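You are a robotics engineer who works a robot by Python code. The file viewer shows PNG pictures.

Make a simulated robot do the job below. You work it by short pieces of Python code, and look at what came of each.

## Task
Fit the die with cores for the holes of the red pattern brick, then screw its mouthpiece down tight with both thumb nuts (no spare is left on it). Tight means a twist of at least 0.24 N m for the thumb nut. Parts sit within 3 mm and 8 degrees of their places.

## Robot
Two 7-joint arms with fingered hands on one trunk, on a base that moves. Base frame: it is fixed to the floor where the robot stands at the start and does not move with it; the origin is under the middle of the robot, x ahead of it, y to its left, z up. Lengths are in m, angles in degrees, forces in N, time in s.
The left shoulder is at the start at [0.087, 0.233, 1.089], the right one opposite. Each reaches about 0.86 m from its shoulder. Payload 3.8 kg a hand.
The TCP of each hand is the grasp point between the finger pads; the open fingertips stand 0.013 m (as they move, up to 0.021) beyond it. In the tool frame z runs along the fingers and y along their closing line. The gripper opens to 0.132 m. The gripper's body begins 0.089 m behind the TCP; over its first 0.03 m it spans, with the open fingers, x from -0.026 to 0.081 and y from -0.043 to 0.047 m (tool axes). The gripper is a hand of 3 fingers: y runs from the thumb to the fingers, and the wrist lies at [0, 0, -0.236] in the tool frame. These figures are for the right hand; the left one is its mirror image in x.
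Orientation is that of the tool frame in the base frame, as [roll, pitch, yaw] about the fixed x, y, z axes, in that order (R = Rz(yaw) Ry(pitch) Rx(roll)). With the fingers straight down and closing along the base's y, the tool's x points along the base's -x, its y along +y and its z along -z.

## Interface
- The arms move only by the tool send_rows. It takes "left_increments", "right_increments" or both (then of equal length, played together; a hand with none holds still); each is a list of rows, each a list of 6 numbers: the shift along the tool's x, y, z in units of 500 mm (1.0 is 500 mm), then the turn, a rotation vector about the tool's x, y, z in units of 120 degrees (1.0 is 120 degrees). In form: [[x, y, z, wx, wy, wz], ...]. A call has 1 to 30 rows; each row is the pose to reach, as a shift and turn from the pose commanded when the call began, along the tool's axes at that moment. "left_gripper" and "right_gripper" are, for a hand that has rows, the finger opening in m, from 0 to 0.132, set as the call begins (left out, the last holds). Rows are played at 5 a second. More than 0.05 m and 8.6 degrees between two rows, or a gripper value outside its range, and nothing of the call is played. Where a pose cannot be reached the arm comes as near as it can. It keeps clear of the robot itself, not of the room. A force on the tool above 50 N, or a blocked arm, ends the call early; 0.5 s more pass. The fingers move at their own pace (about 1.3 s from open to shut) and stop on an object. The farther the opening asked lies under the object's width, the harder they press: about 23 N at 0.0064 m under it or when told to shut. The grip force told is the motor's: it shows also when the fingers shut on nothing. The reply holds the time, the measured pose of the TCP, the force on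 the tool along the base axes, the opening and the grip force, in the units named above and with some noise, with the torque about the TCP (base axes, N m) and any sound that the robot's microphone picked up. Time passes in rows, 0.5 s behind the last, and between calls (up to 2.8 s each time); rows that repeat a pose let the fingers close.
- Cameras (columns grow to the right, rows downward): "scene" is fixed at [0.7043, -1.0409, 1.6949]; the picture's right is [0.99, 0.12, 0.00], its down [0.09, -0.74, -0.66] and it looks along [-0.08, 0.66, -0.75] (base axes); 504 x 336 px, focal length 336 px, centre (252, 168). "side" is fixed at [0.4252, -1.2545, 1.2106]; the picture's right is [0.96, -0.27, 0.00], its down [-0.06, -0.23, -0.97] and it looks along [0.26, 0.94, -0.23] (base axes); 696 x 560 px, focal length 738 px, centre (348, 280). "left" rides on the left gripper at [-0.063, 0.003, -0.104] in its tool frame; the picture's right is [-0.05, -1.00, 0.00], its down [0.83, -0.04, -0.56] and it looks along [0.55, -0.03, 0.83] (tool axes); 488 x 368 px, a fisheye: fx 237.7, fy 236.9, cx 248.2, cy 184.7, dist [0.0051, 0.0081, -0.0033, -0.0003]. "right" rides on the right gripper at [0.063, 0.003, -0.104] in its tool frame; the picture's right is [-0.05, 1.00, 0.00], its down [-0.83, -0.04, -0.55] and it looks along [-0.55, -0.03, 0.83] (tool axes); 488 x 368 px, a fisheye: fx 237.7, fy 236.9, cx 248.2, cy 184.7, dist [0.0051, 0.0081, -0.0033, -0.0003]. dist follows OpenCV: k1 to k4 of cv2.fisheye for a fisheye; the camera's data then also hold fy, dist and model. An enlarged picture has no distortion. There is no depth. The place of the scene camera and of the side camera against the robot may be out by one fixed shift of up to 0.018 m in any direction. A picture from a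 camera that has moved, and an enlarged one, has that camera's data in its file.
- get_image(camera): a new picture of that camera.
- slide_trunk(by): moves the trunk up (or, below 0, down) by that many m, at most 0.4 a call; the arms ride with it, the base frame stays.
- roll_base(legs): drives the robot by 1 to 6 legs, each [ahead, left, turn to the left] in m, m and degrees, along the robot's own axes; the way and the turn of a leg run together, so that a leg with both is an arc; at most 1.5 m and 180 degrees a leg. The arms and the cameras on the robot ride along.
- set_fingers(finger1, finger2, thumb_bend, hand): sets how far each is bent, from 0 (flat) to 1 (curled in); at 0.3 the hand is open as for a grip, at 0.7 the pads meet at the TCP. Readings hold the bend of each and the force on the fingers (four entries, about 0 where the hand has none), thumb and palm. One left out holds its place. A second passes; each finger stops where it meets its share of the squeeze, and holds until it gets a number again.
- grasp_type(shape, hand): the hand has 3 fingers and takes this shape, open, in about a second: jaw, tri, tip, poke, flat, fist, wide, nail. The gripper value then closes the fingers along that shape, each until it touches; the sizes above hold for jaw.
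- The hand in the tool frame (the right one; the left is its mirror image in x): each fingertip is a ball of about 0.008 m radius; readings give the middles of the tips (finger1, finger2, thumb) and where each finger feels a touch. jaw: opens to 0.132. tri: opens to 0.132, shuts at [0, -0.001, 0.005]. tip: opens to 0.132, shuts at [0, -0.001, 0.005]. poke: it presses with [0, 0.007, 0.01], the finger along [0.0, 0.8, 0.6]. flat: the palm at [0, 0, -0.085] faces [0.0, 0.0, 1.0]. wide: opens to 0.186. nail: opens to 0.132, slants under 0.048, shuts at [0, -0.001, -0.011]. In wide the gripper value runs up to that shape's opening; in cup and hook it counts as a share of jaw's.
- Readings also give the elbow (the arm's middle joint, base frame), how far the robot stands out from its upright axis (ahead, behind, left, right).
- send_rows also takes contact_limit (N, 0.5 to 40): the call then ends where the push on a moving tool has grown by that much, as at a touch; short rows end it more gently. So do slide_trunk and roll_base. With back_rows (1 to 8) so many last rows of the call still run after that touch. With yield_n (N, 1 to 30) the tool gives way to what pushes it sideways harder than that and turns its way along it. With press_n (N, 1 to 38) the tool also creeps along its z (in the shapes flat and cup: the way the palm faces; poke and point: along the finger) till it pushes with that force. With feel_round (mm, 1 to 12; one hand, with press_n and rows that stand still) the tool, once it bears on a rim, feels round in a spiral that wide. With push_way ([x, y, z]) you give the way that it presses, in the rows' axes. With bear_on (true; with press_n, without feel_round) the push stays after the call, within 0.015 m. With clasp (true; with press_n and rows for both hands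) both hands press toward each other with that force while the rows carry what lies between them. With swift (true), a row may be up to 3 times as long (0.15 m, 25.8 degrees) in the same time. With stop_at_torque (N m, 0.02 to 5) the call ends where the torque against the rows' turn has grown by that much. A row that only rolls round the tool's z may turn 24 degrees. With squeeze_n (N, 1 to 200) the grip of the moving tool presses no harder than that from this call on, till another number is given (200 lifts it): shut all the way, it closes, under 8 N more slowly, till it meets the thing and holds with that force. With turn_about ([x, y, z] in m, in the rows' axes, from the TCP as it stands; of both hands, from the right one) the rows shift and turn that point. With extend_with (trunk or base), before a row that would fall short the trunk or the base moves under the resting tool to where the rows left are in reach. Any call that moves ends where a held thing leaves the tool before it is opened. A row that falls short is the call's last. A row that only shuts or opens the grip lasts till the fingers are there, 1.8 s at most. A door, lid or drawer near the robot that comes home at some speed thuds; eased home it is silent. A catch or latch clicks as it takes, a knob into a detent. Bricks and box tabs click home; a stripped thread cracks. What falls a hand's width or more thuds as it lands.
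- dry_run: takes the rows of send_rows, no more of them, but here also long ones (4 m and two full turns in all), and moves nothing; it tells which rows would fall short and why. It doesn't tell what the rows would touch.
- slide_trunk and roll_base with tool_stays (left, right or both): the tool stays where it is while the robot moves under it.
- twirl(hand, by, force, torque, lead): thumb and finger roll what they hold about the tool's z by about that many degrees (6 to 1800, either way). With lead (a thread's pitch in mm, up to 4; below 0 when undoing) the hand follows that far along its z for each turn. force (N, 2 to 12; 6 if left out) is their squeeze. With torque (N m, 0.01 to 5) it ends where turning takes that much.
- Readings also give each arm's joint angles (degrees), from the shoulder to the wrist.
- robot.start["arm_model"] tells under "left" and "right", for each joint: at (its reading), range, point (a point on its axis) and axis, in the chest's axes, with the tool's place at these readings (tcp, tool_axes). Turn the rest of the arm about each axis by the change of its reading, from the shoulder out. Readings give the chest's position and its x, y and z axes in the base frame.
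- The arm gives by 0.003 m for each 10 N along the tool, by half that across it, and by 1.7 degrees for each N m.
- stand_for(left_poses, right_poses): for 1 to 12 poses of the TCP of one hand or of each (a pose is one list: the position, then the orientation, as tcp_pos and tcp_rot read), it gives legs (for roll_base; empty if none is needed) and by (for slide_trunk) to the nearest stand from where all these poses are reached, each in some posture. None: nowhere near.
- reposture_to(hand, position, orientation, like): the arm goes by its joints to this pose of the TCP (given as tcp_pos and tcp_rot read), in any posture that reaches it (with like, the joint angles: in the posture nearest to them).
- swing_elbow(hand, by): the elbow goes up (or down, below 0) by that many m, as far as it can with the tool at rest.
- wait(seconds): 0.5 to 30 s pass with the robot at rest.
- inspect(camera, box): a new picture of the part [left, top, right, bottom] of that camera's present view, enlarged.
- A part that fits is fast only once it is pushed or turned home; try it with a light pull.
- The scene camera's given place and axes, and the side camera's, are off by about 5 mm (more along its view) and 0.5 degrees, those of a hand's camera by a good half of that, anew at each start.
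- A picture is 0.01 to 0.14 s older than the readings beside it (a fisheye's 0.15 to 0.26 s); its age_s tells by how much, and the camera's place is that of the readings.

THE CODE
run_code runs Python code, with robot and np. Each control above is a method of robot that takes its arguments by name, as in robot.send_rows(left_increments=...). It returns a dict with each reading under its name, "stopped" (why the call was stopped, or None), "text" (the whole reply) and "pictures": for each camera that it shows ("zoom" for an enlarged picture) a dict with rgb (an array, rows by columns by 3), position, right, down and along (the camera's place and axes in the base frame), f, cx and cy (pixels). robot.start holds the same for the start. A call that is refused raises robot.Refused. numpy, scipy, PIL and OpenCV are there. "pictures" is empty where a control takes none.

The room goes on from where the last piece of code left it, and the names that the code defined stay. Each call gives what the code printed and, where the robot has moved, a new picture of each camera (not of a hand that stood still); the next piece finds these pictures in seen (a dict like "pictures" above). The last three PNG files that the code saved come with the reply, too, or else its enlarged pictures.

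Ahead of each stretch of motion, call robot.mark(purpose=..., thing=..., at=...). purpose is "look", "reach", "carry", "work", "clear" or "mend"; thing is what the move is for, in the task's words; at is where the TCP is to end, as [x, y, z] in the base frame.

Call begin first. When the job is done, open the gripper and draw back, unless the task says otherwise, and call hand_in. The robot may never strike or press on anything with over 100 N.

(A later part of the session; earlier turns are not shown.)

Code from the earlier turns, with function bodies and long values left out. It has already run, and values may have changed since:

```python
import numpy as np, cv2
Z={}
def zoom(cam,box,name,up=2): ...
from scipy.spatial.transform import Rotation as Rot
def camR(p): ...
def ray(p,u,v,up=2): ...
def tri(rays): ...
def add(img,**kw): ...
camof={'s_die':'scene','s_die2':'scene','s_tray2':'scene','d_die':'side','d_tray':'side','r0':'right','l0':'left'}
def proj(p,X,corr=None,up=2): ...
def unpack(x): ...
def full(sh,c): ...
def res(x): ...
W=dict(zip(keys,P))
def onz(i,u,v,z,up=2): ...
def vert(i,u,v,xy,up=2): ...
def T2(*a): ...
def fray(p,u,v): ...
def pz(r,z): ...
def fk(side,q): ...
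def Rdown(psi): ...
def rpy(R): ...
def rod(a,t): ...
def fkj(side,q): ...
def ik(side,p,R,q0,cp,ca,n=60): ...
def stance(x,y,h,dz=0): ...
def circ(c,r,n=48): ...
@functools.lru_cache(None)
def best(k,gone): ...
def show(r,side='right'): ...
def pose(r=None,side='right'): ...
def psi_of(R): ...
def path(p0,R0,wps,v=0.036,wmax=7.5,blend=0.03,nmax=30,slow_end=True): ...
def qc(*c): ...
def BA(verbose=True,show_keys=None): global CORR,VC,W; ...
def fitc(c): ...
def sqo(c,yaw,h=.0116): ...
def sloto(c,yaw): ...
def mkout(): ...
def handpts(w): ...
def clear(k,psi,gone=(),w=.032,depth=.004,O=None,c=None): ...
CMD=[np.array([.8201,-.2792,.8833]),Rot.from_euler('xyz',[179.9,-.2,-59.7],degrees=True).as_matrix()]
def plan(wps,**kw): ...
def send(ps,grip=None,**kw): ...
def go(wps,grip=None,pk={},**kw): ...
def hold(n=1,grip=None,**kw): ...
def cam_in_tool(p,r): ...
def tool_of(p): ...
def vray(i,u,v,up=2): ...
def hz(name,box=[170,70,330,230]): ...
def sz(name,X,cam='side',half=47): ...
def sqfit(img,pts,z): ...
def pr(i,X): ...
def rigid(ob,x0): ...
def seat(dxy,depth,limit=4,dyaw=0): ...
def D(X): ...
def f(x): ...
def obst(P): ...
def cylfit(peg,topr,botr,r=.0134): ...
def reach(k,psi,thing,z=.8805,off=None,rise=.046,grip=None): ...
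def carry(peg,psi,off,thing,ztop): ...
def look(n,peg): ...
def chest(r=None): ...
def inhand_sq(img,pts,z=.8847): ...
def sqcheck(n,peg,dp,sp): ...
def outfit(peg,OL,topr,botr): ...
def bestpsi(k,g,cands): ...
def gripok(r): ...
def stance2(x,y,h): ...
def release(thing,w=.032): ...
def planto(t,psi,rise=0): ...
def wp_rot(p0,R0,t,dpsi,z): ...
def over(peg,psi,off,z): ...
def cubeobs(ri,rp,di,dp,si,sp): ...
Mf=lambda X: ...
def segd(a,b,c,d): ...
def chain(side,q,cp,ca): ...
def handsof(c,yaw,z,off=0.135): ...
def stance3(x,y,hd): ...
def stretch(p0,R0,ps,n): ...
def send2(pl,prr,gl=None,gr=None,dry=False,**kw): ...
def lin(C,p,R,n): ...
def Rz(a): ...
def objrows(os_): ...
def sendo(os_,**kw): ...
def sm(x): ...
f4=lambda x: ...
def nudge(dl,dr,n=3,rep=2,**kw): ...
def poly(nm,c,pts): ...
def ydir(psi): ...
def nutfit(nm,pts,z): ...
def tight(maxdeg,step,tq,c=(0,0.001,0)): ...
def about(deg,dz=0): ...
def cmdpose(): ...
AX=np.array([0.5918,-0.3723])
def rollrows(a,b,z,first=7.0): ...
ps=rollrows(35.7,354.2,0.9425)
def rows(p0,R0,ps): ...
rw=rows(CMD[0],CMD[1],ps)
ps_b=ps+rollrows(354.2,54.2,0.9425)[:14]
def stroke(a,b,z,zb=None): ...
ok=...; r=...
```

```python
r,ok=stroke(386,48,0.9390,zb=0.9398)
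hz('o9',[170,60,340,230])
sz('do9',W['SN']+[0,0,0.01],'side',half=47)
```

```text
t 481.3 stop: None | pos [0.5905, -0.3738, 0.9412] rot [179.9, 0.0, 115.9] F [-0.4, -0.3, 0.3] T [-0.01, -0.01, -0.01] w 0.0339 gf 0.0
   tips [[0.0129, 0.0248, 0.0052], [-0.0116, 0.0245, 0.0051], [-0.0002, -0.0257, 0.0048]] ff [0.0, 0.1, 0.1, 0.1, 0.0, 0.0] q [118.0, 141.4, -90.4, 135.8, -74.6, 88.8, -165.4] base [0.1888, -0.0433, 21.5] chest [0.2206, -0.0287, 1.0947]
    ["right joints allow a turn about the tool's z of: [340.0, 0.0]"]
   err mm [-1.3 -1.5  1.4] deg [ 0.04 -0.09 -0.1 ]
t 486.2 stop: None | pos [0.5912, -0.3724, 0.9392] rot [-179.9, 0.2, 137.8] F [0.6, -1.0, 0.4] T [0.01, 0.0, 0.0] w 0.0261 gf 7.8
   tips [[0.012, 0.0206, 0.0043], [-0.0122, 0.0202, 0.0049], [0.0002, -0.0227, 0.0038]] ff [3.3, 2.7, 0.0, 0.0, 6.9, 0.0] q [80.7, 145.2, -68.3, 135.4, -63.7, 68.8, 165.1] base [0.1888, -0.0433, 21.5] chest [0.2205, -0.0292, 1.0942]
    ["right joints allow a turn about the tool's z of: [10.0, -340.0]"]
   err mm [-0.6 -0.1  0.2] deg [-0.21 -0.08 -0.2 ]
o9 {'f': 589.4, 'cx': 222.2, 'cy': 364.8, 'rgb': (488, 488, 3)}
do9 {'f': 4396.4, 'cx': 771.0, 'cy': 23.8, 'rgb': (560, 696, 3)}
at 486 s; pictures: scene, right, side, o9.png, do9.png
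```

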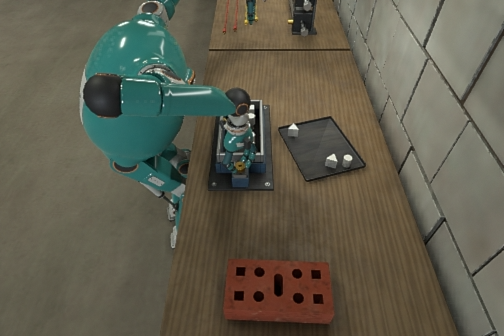

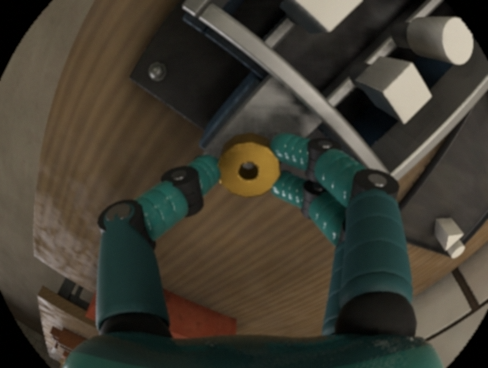

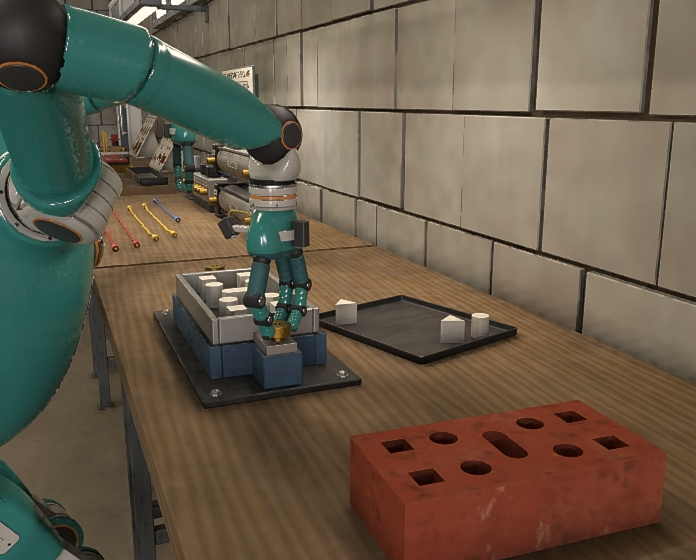

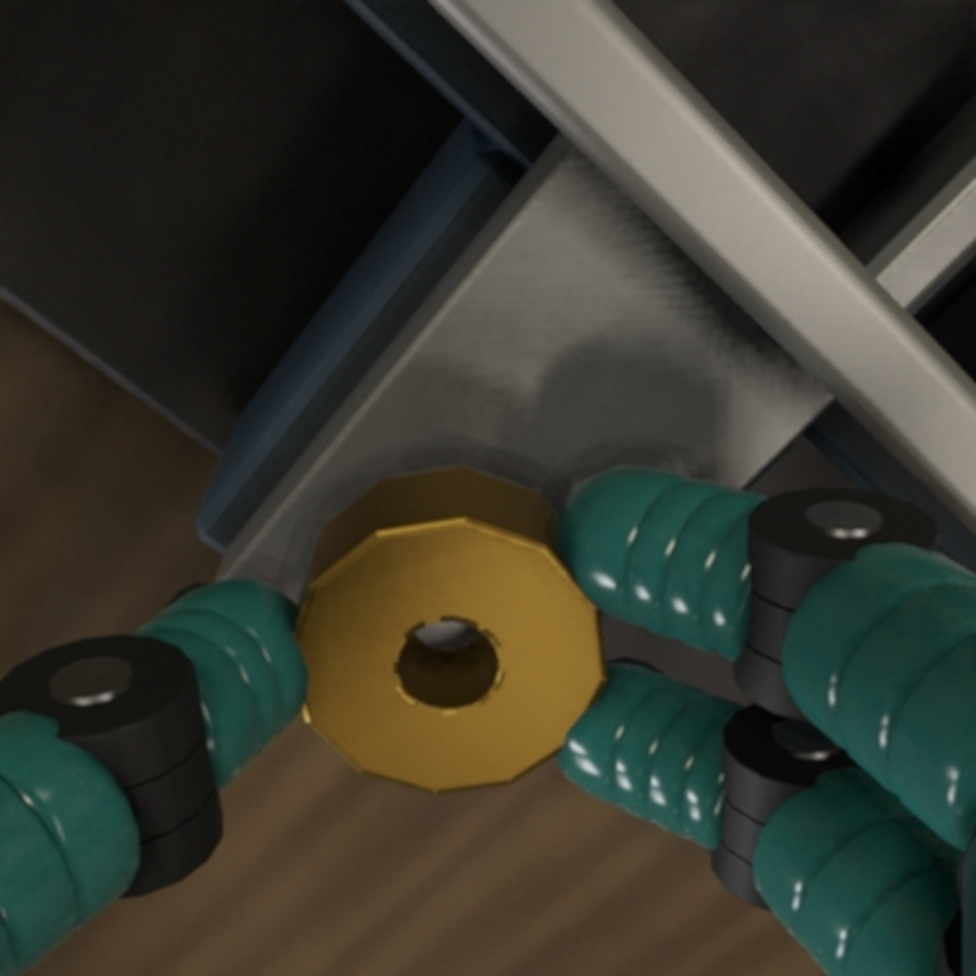

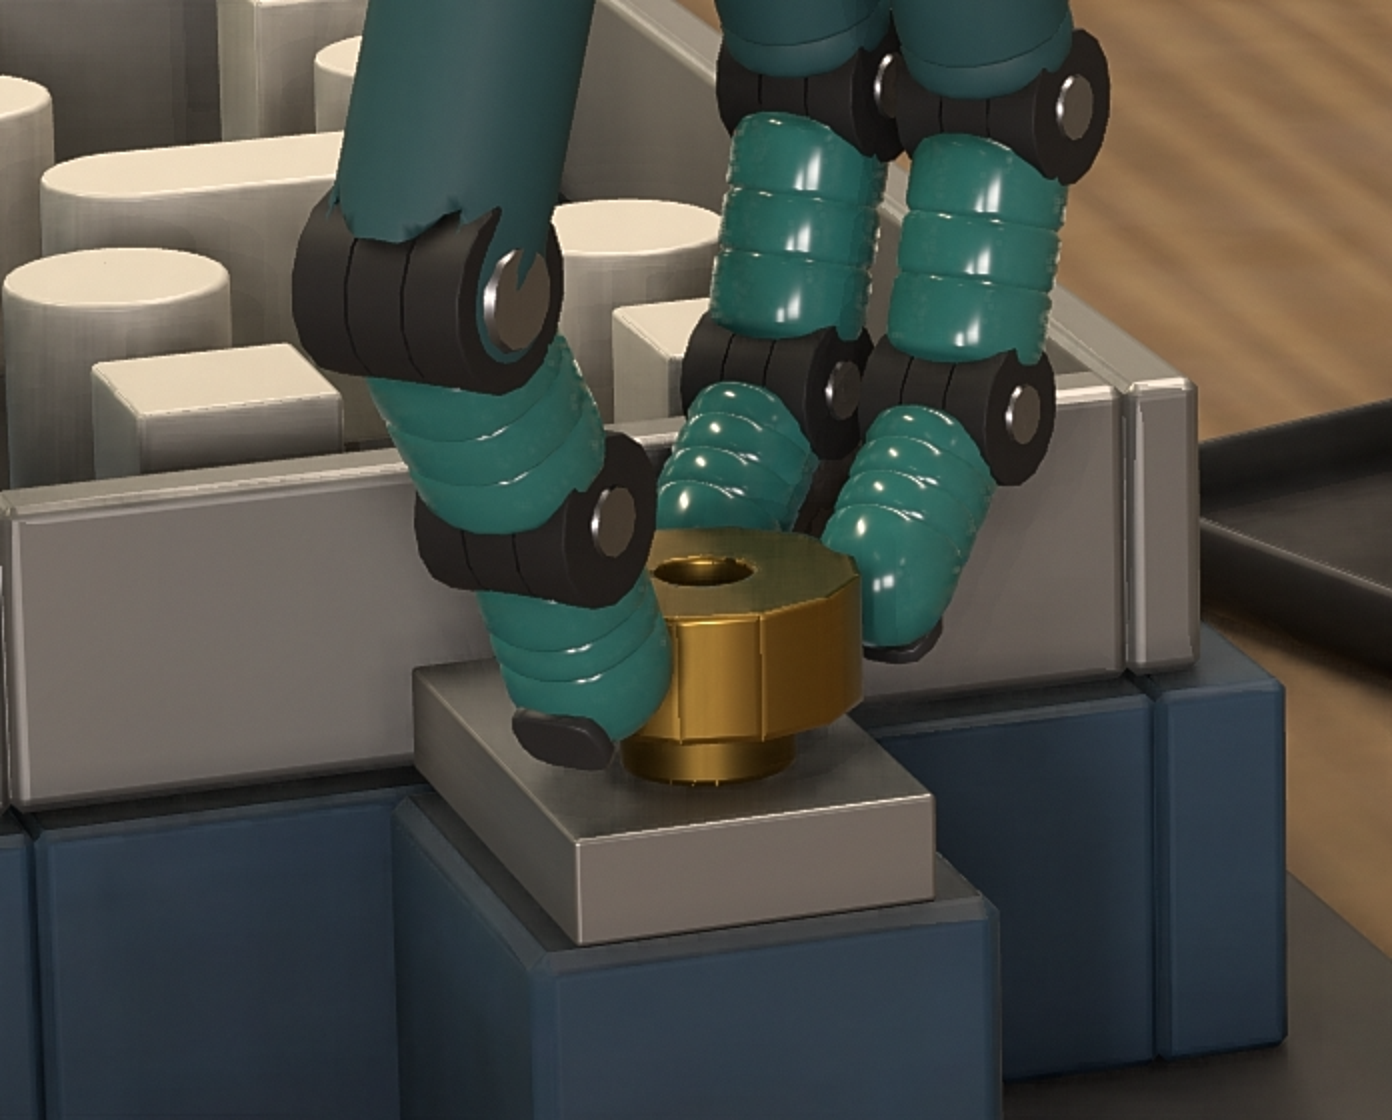

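```python
r=send([(np.r_[AX,0.9396],CMD[1])]*2+rollrows(48,385.3,0.9396),0.035)
if not r['stopped'] and max(r['right_finger forces'])<1:
    r=send([(np.r_[AX,0.9358],CMD[1])])
    fw=[tuple(CMD)]*6+[(np.r_[AX,0.9358-0.0006*s/216],Rdown(385.3-s)) for s in np.cumsum([4]+[8.2]*23)]
    fw=[tuple(CMD)]*6+[(np.r_[AX,0.9358],Rdown(385.3-s)) for s in np.cumsum([5]+[12]*10+[9]*10)]
    r=send(fw,0.019,squeeze_n=200,stop_at_torque=0.12);print(r.get('right_touch'),psi_of(pose()[1]))
hz('o10',[170,60,340,230])
sz('do10',W['SN']+[0,0,0.01],'side',half=47)
```

```text
t 491.0 stop: None | pos [0.5915, -0.3726, 0.9399] rot [179.9, -0.2, 115.2] F [-0.6, -0.2, 0.0] T [0.0, -0.03, 0.0] w 0.0333 gf 0.1
   tips [[0.0122, 0.0257, 0.0051], [-0.0117, 0.0254, 0.0048], [-0.0001, -0.0267, 0.0054]] ff [0.0, 0.0, 0.1, 0.0, 0.0, 0.0] q [119.0, 141.5, -91.2, 135.9, -74.9, 89.3, -164.5] base [0.1888, -0.0433, 21.5] chest [0.222, -0.029, 1.0952]
    ["right joints allow a turn about the tool's z of: [340.0, -10.0]"]
   err mm [-0.3 -0.3  0.3] deg [ 0.22 -0.01 -0.1 ]
t 491.5 stop: None | pos [0.5909, -0.3729, 0.9367] rot [179.9, -0.1, 115.3] F [-0.2, 0.6, 0.2] T [-0.01, 0.01, 0.0] w 0.0333 gf 0.0
   tips [[0.0122, 0.0257, 0.0051], [-0.0117, 0.0254, 0.0048], [-0.0001, -0.0267, 0.0054]] ff [0.0, 0.0, 0.0, 0.0, 0.1, 0.0] q [118.6, 141.3, -91.9, 135.9, -75.5, 88.4, -164.6] base [0.1888, -0.0433, 21.5] chest [0.222, -0.029, 1.0951]
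    ["right joints allow a turn about the tool's z of: [340.0, -10.0]"]
   err mm [-0.9 -0.6  0.9] deg [ 0.13 -0.05 -0.  ]
t 496.1 stop: stopped in row 18 (right hand): the torque grew by the amount asked; the commanded pose is now the measured one | pos [0.5923, -0.3707, 0.935] rot [-179.9, 0.2, -7.8] F [-1.1, 0.6, -0.9] T [-0.03, 0.01, -0.08] w 0.0258 gf 22.9
   tips [[0.012, 0.0176, 0.0037], [-0.0121, 0.02, 0.0046], [0.0002, -0.0203, 0.0038]] ff [10.0, 11.8, 0.0, 0.0, 20.9, 0.0] q [107.4, 140.9, -85.2, 135.7, -72.8, 82.4, -42.8] base [0.1888, -0.0433, 21.5] chest [0.2219, -0.029, 1.0955]
    ["right joints allow a turn about the tool's z of: [220.0, -130.0]", 'stopped in row 18 (right hand): the torque grew by the amount asked; the commanded pose is now the measured one']
[[0.0084, 0.0138, 0.0037], [-0.0082, 0.0161, 0.0048], [-0.0011, -0.0154, 0.0043]] 262.199650934504
o10 {'f': 589.4, 'cx': 222.2, 'cy': 364.8, 'rgb': (488, 488, 3)}
do10 {'f': 4396.4, 'cx': 771.0, 'cy': 23.8, 'rgb': (560, 696, 3)}
at 496 s; pictures: scene, right, side, o10.png, do10.png
```

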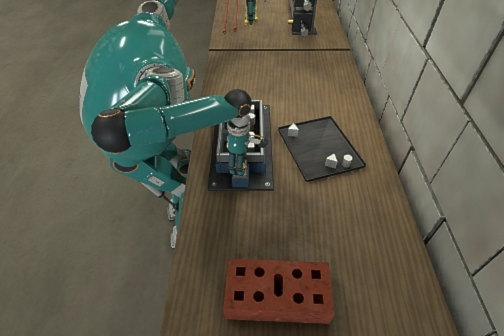

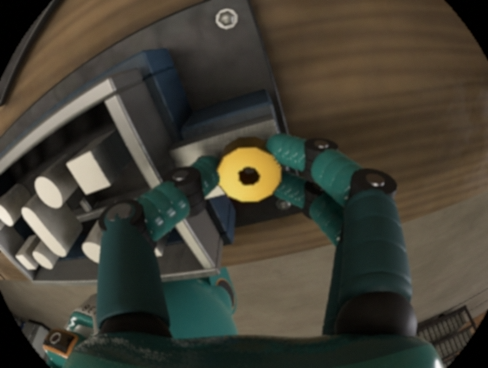

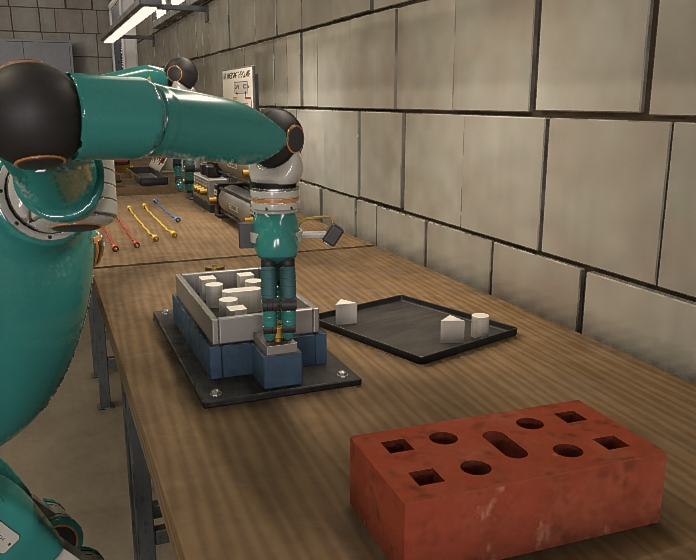

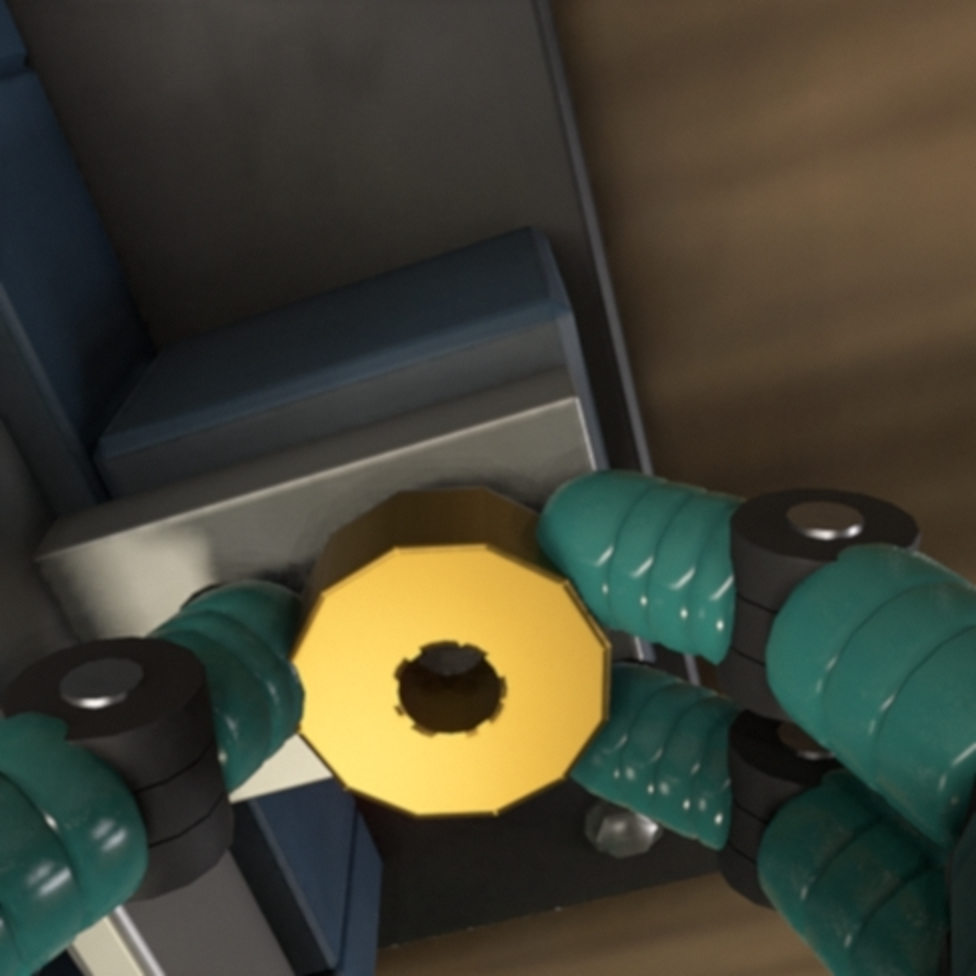

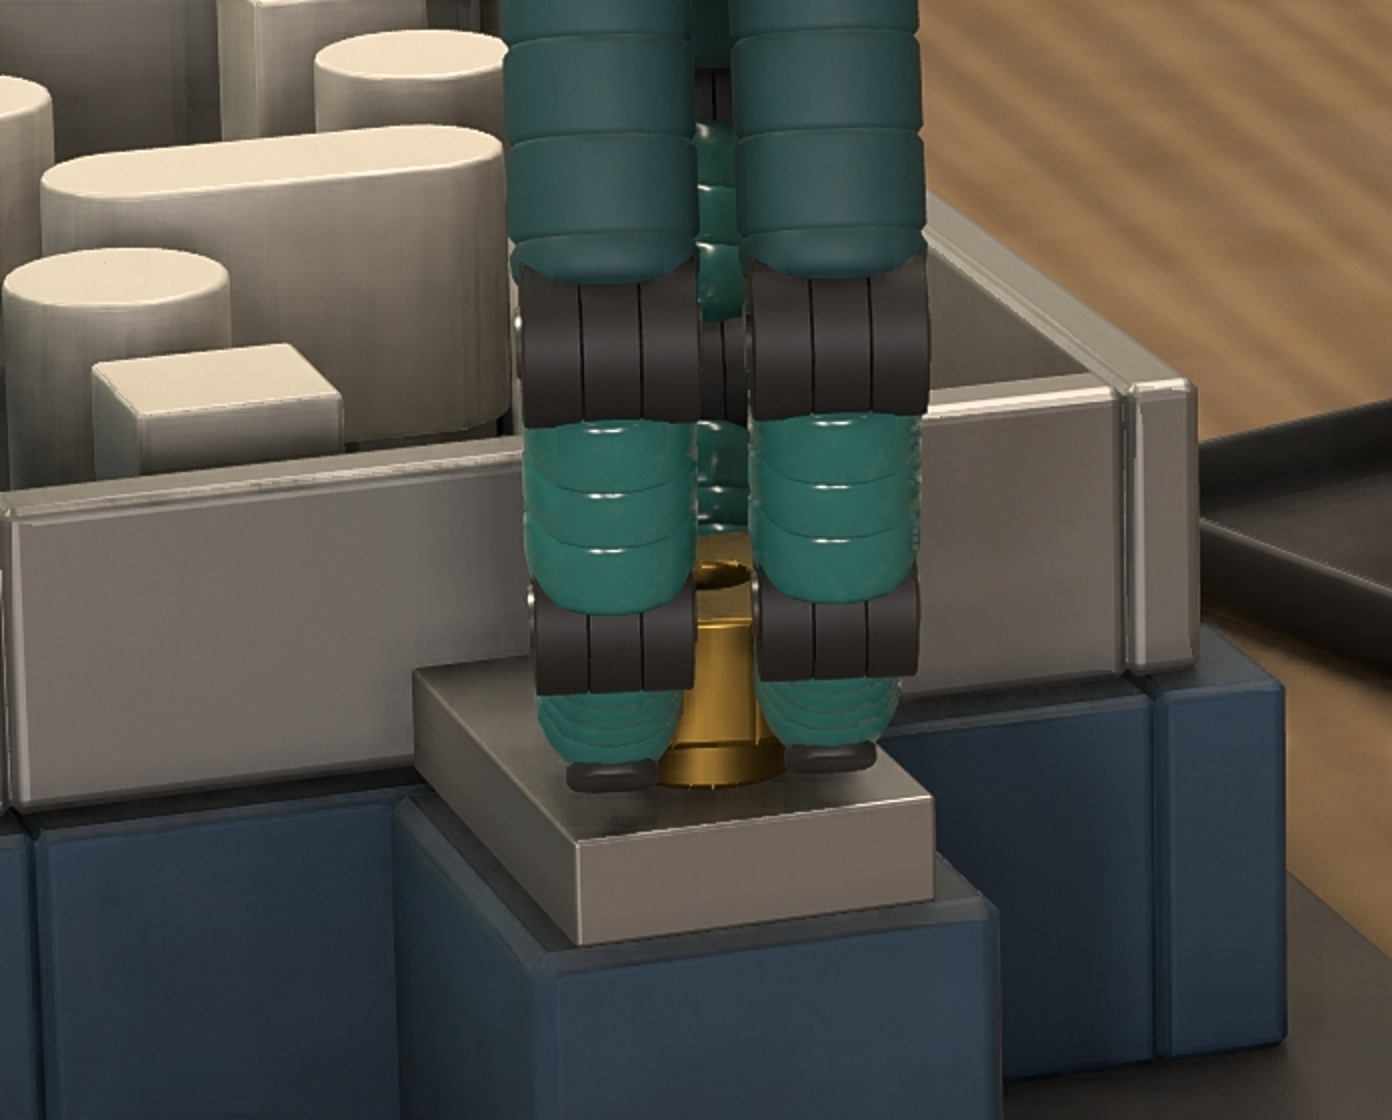

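```python
r=tight(54,2.25,0.44,c=(0,0.0005,0))
hz('o11',[170,60,340,230])
```

```text
t 503.1 stop: stopped in row 23 (right hand): the torque grew by the amount asked; the commanded pose is now the measured one | pos [0.5938, -0.3733, 0.9335] rot [-180.0, -0.2, -55.7] F [0.2, 0.0, 0.7] T [-0.05, 0.01, 0.31] w 0.0258 gf 23.1
   tips [[0.012, 0.0176, 0.0037], [-0.0121, 0.02, 0.0046], [0.0, -0.0195, 0.0022]] ff [16.9, 11.3, 0.1, 0.1, 20.9, 0.0] q [102.3, 141.2, -82.0, 135.6, -71.7, 79.7, 4.1] base [0.1888, -0.0432, 21.5] chest [0.2219, -0.029, 1.0953]
    ["right joints allow a turn about the tool's z of: [170.0, -180.0]", 'stopped in row 23 (right hand): the torque grew by the amount asked; the commanded pose is now the measured one']
turned 47.9 [[0.0084, 0.0154, 0.0039], [-0.0078, 0.0169, 0.0052], [0.0003, -0.0142, 0.0034]]
o11 {'f': 589.4, 'cx': 222.2, 'cy': 364.8, 'rgb': (488, 488, 3)}
at 503 s; pictures: scene, right, side, o11.png
```

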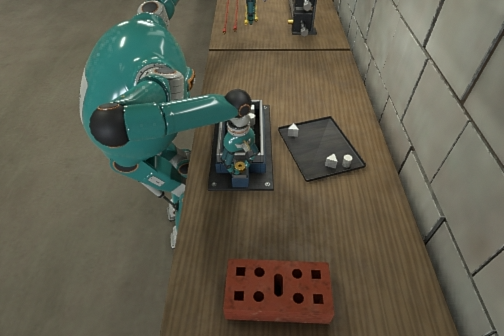

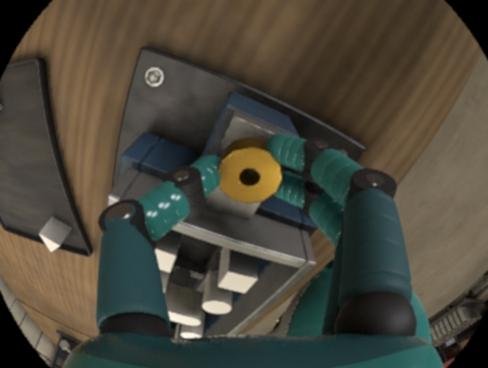

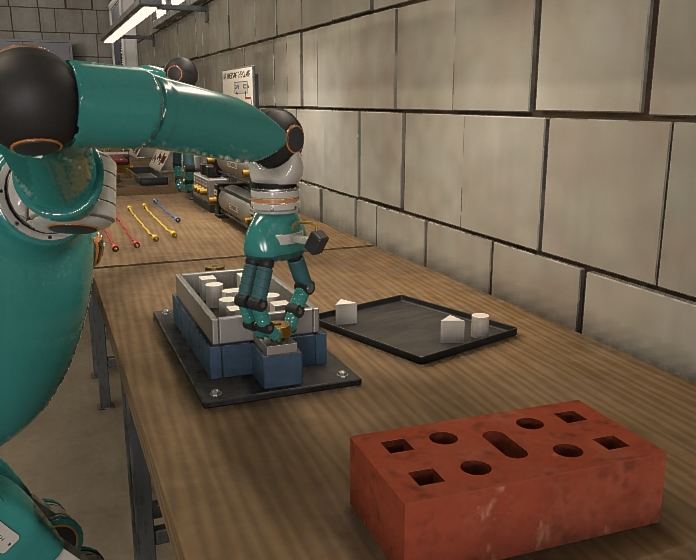

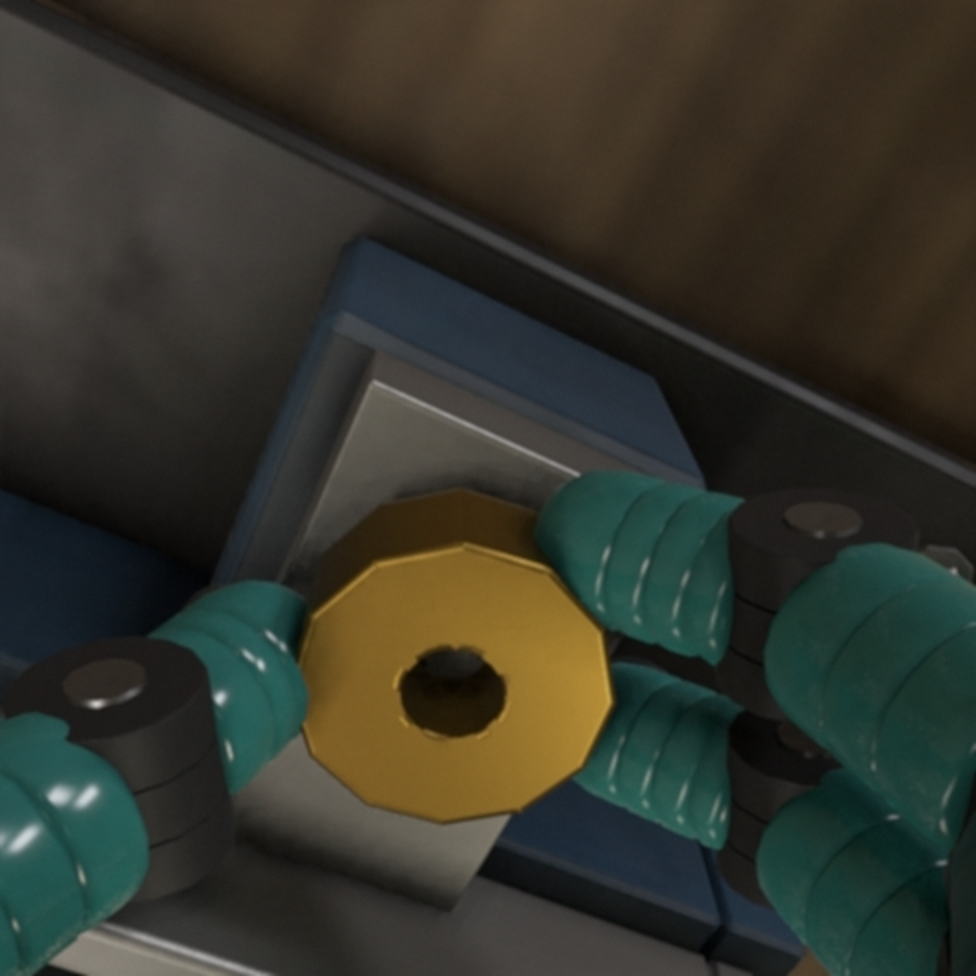

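```python
p0,R0=CMD[0].copy(),CMD[1].copy()
pre=[(p0+[0,0,0.0005],R0@Rz(-1.5)),(p0+[0,0,0.001],R0@Rz(-2)),(p0+[0,0,0.002],R0@Rz(-2))]
END=np.array([0.63,-0.38,1.06])
ps=pre+path(*pre[-1],[(p0+[0,0,0.06],Rdown(216)),(END,Rdown(222))],blend=0.025)
t_=robot.dry_run(right_increments=rows(CMD[0],CMD[1],ps))['text'];print(t_)
if t_.startswith('every'):
    robot.mark(purpose='clear',thing='second thumb nut',at=END.tolist())
    r=send(ps+[ps[-1]],0.06)
zoom('scene',[185,75,300,200],'fin_s');camof['fin_s']='scene'
zoom('side',[150,240,370,420],'fin_d');camof['fin_d']='side'
sz('fin_n',W['SN']+[0,0,0.01],'side',half=47)
```

```text
every row is in reach
right fingertips at the last pose, as now bent (base frame): [[0.624, -0.4, 1.057], [0.607, -0.384, 1.056], [0.644, -0.366, 1.058]]
t 505.3 stop: None | pos [0.6288, -0.3797, 1.0624] rot [-180.0, 0.0, -48.5] F [0.3, -0.4, -0.1] T [-0.03, 0.01, 0.0] w 0.0593 gf 0.0
   tips [[0.012, 0.0378, 0.0051], [-0.0116, 0.0382, 0.0052], [0.0, -0.0375, 0.0042]] ff [0.1, 0.0, 0.0, 0.0, 0.0, 0.1] q [104.5, 133.7, -60.4, 117.3, -60.4, 103.2, -4.8] base [0.1888, -0.0433, 21.5] chest [0.221, -0.0286, 1.0946]
    ["right joints allow a turn about the tool's z of: [190.0, -170.0]"]
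   err mm [-1.2  0.3  2.4] deg [ 0.  -0.  -0.5]
fin_s {'f': 902.4, 'cx': 277.5, 'cy': 250.0, 'rgb': (336, 504, 3)}
fin_d {'f': 2295.9, 'cx': 621.8, 'cy': 124.4, 'rgb': (560, 696, 3)}
fin_n {'f': 4396.4, 'cx': 771.0, 'cy': 23.8, 'rgb': (560, 696, 3)}
at 505 s; pictures: scene, right, side, fin_s.png, fin_d.png, fin_n.png
```

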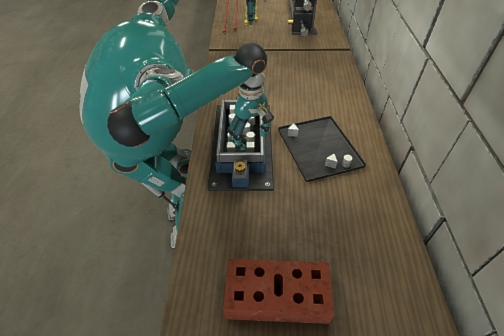

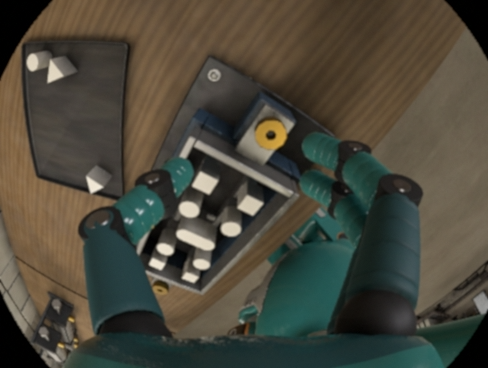

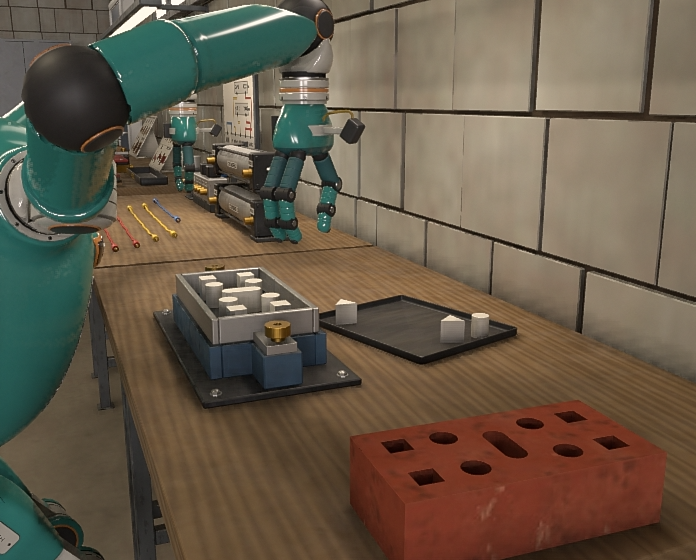

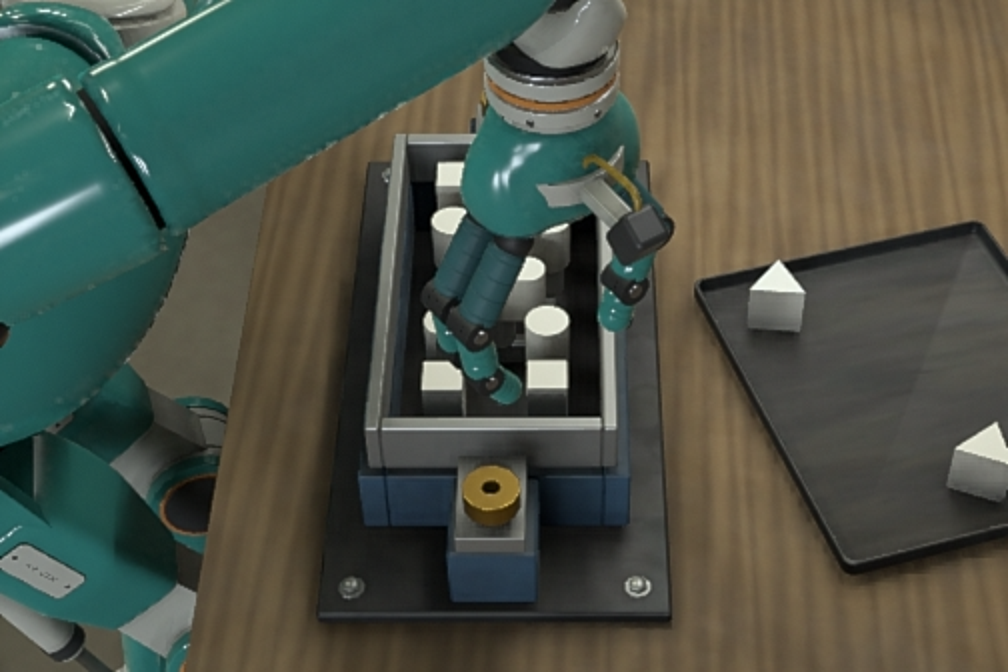

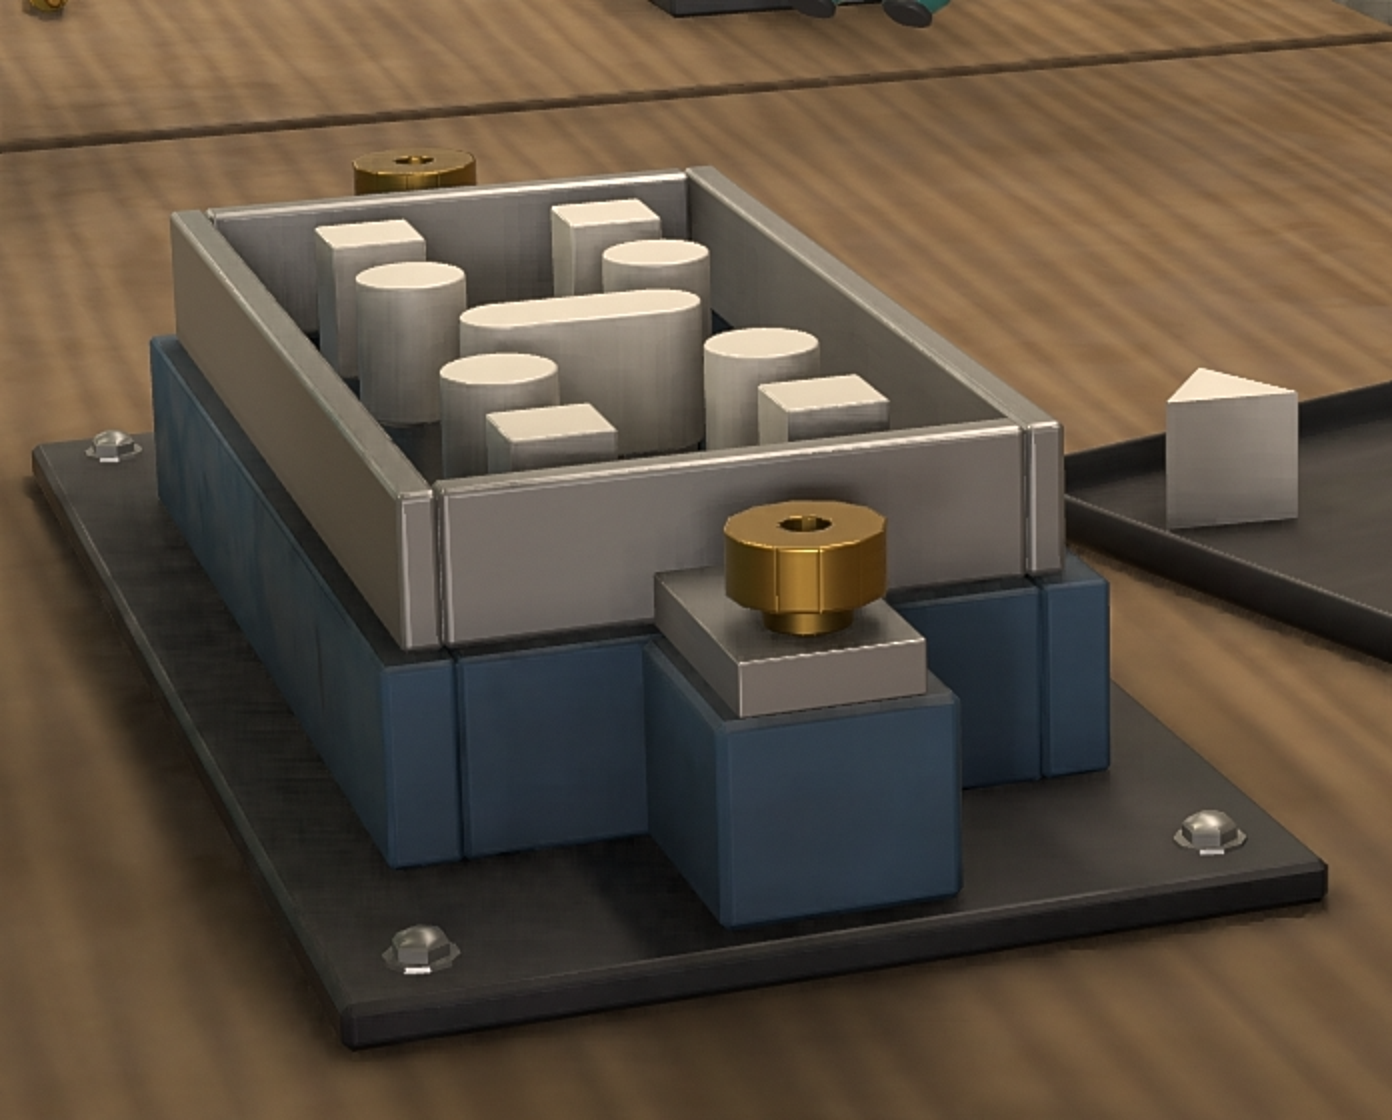

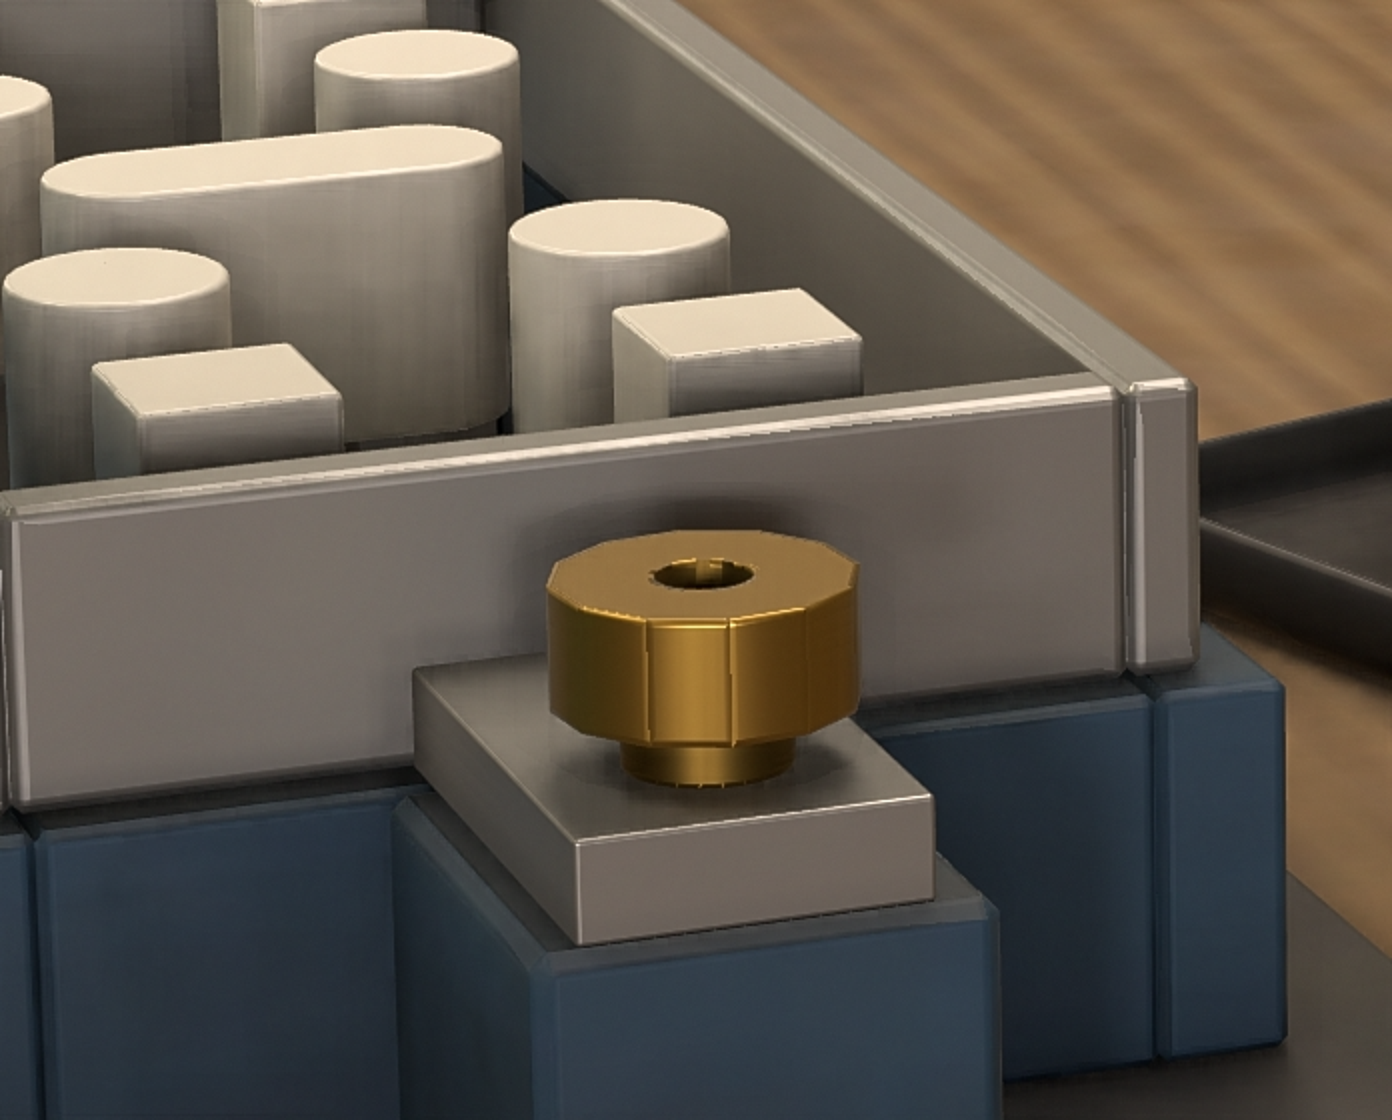

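```python
tops={'L4':(551,419),'L3':(499,370),'L2':(411,276),'L1':(370,234),'R4':(823,391),'R3':(761,344),'R2':(656,253),'R1':(605,211),'C':(580,307)}
for k,uv in tops.items():
    q=pr('fin_d',np.r_[W[k][:2],0.9355]);sc=2*2295.9/np.linalg.norm(W[k]-np.array(Z['fin_d']['position']))/1000
    print(k,'off mm (sideways, up)',np.round((np.array(uv)-q)/sc*[1,-1],1))
zoom('right',[120,90,320,310],'fin_h');camof['fin_h']='right'
zoom('scene',[205,245,350,335],'fin_b');camof['fin_b']='scene'
```

```text
L4 off mm (sideways, up) [-0.2  0.1]
L3 off mm (sideways, up) [-0.2 -0.8]
L2 off mm (sideways, up) [ 0.4 -0.6]
L1 off mm (sideways, up) [ 0.1 -0.6]
R4 off mm (sideways, up) [0.2 0.1]
R3 off mm (sideways, up) [ 0.1 -0.7]
R2 off mm (sideways, up) [ 0.6 -0.4]
R1 off mm (sideways, up) [0.  0.2]
C off mm (sideways, up) [-0.3 -0.1]
fin_h {'f': 433.7, 'cx': 313.8, 'cy': 203.9, 'rgb': (488, 488, 3)}
fin_b {'f': 1166.9, 'cx': 163.4, 'cy': -247.9, 'rgb': (336, 504, 3)}
at 505 s; pictures: fin_h.png, fin_b.png
```

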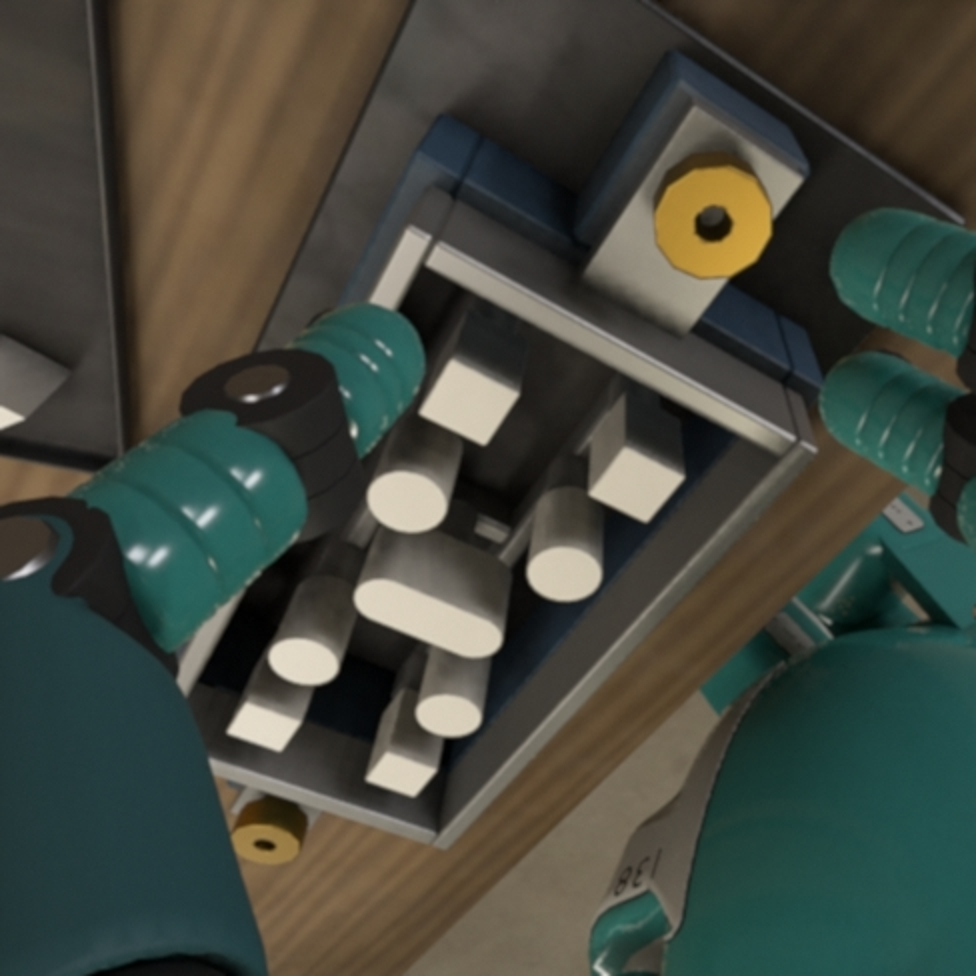

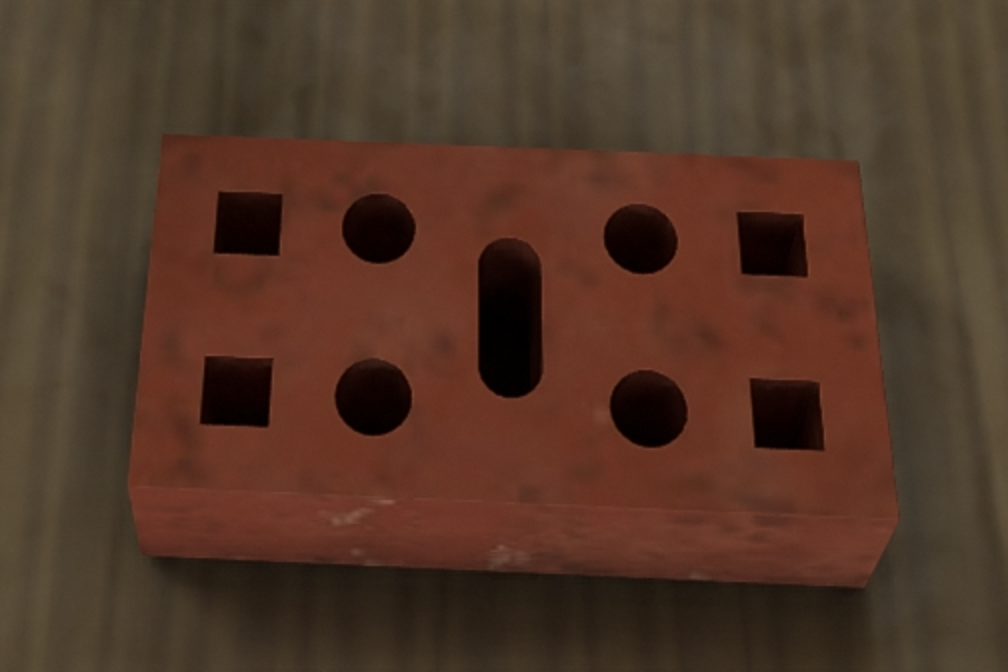

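Request:
hand_in()

```text
Handed in.
```

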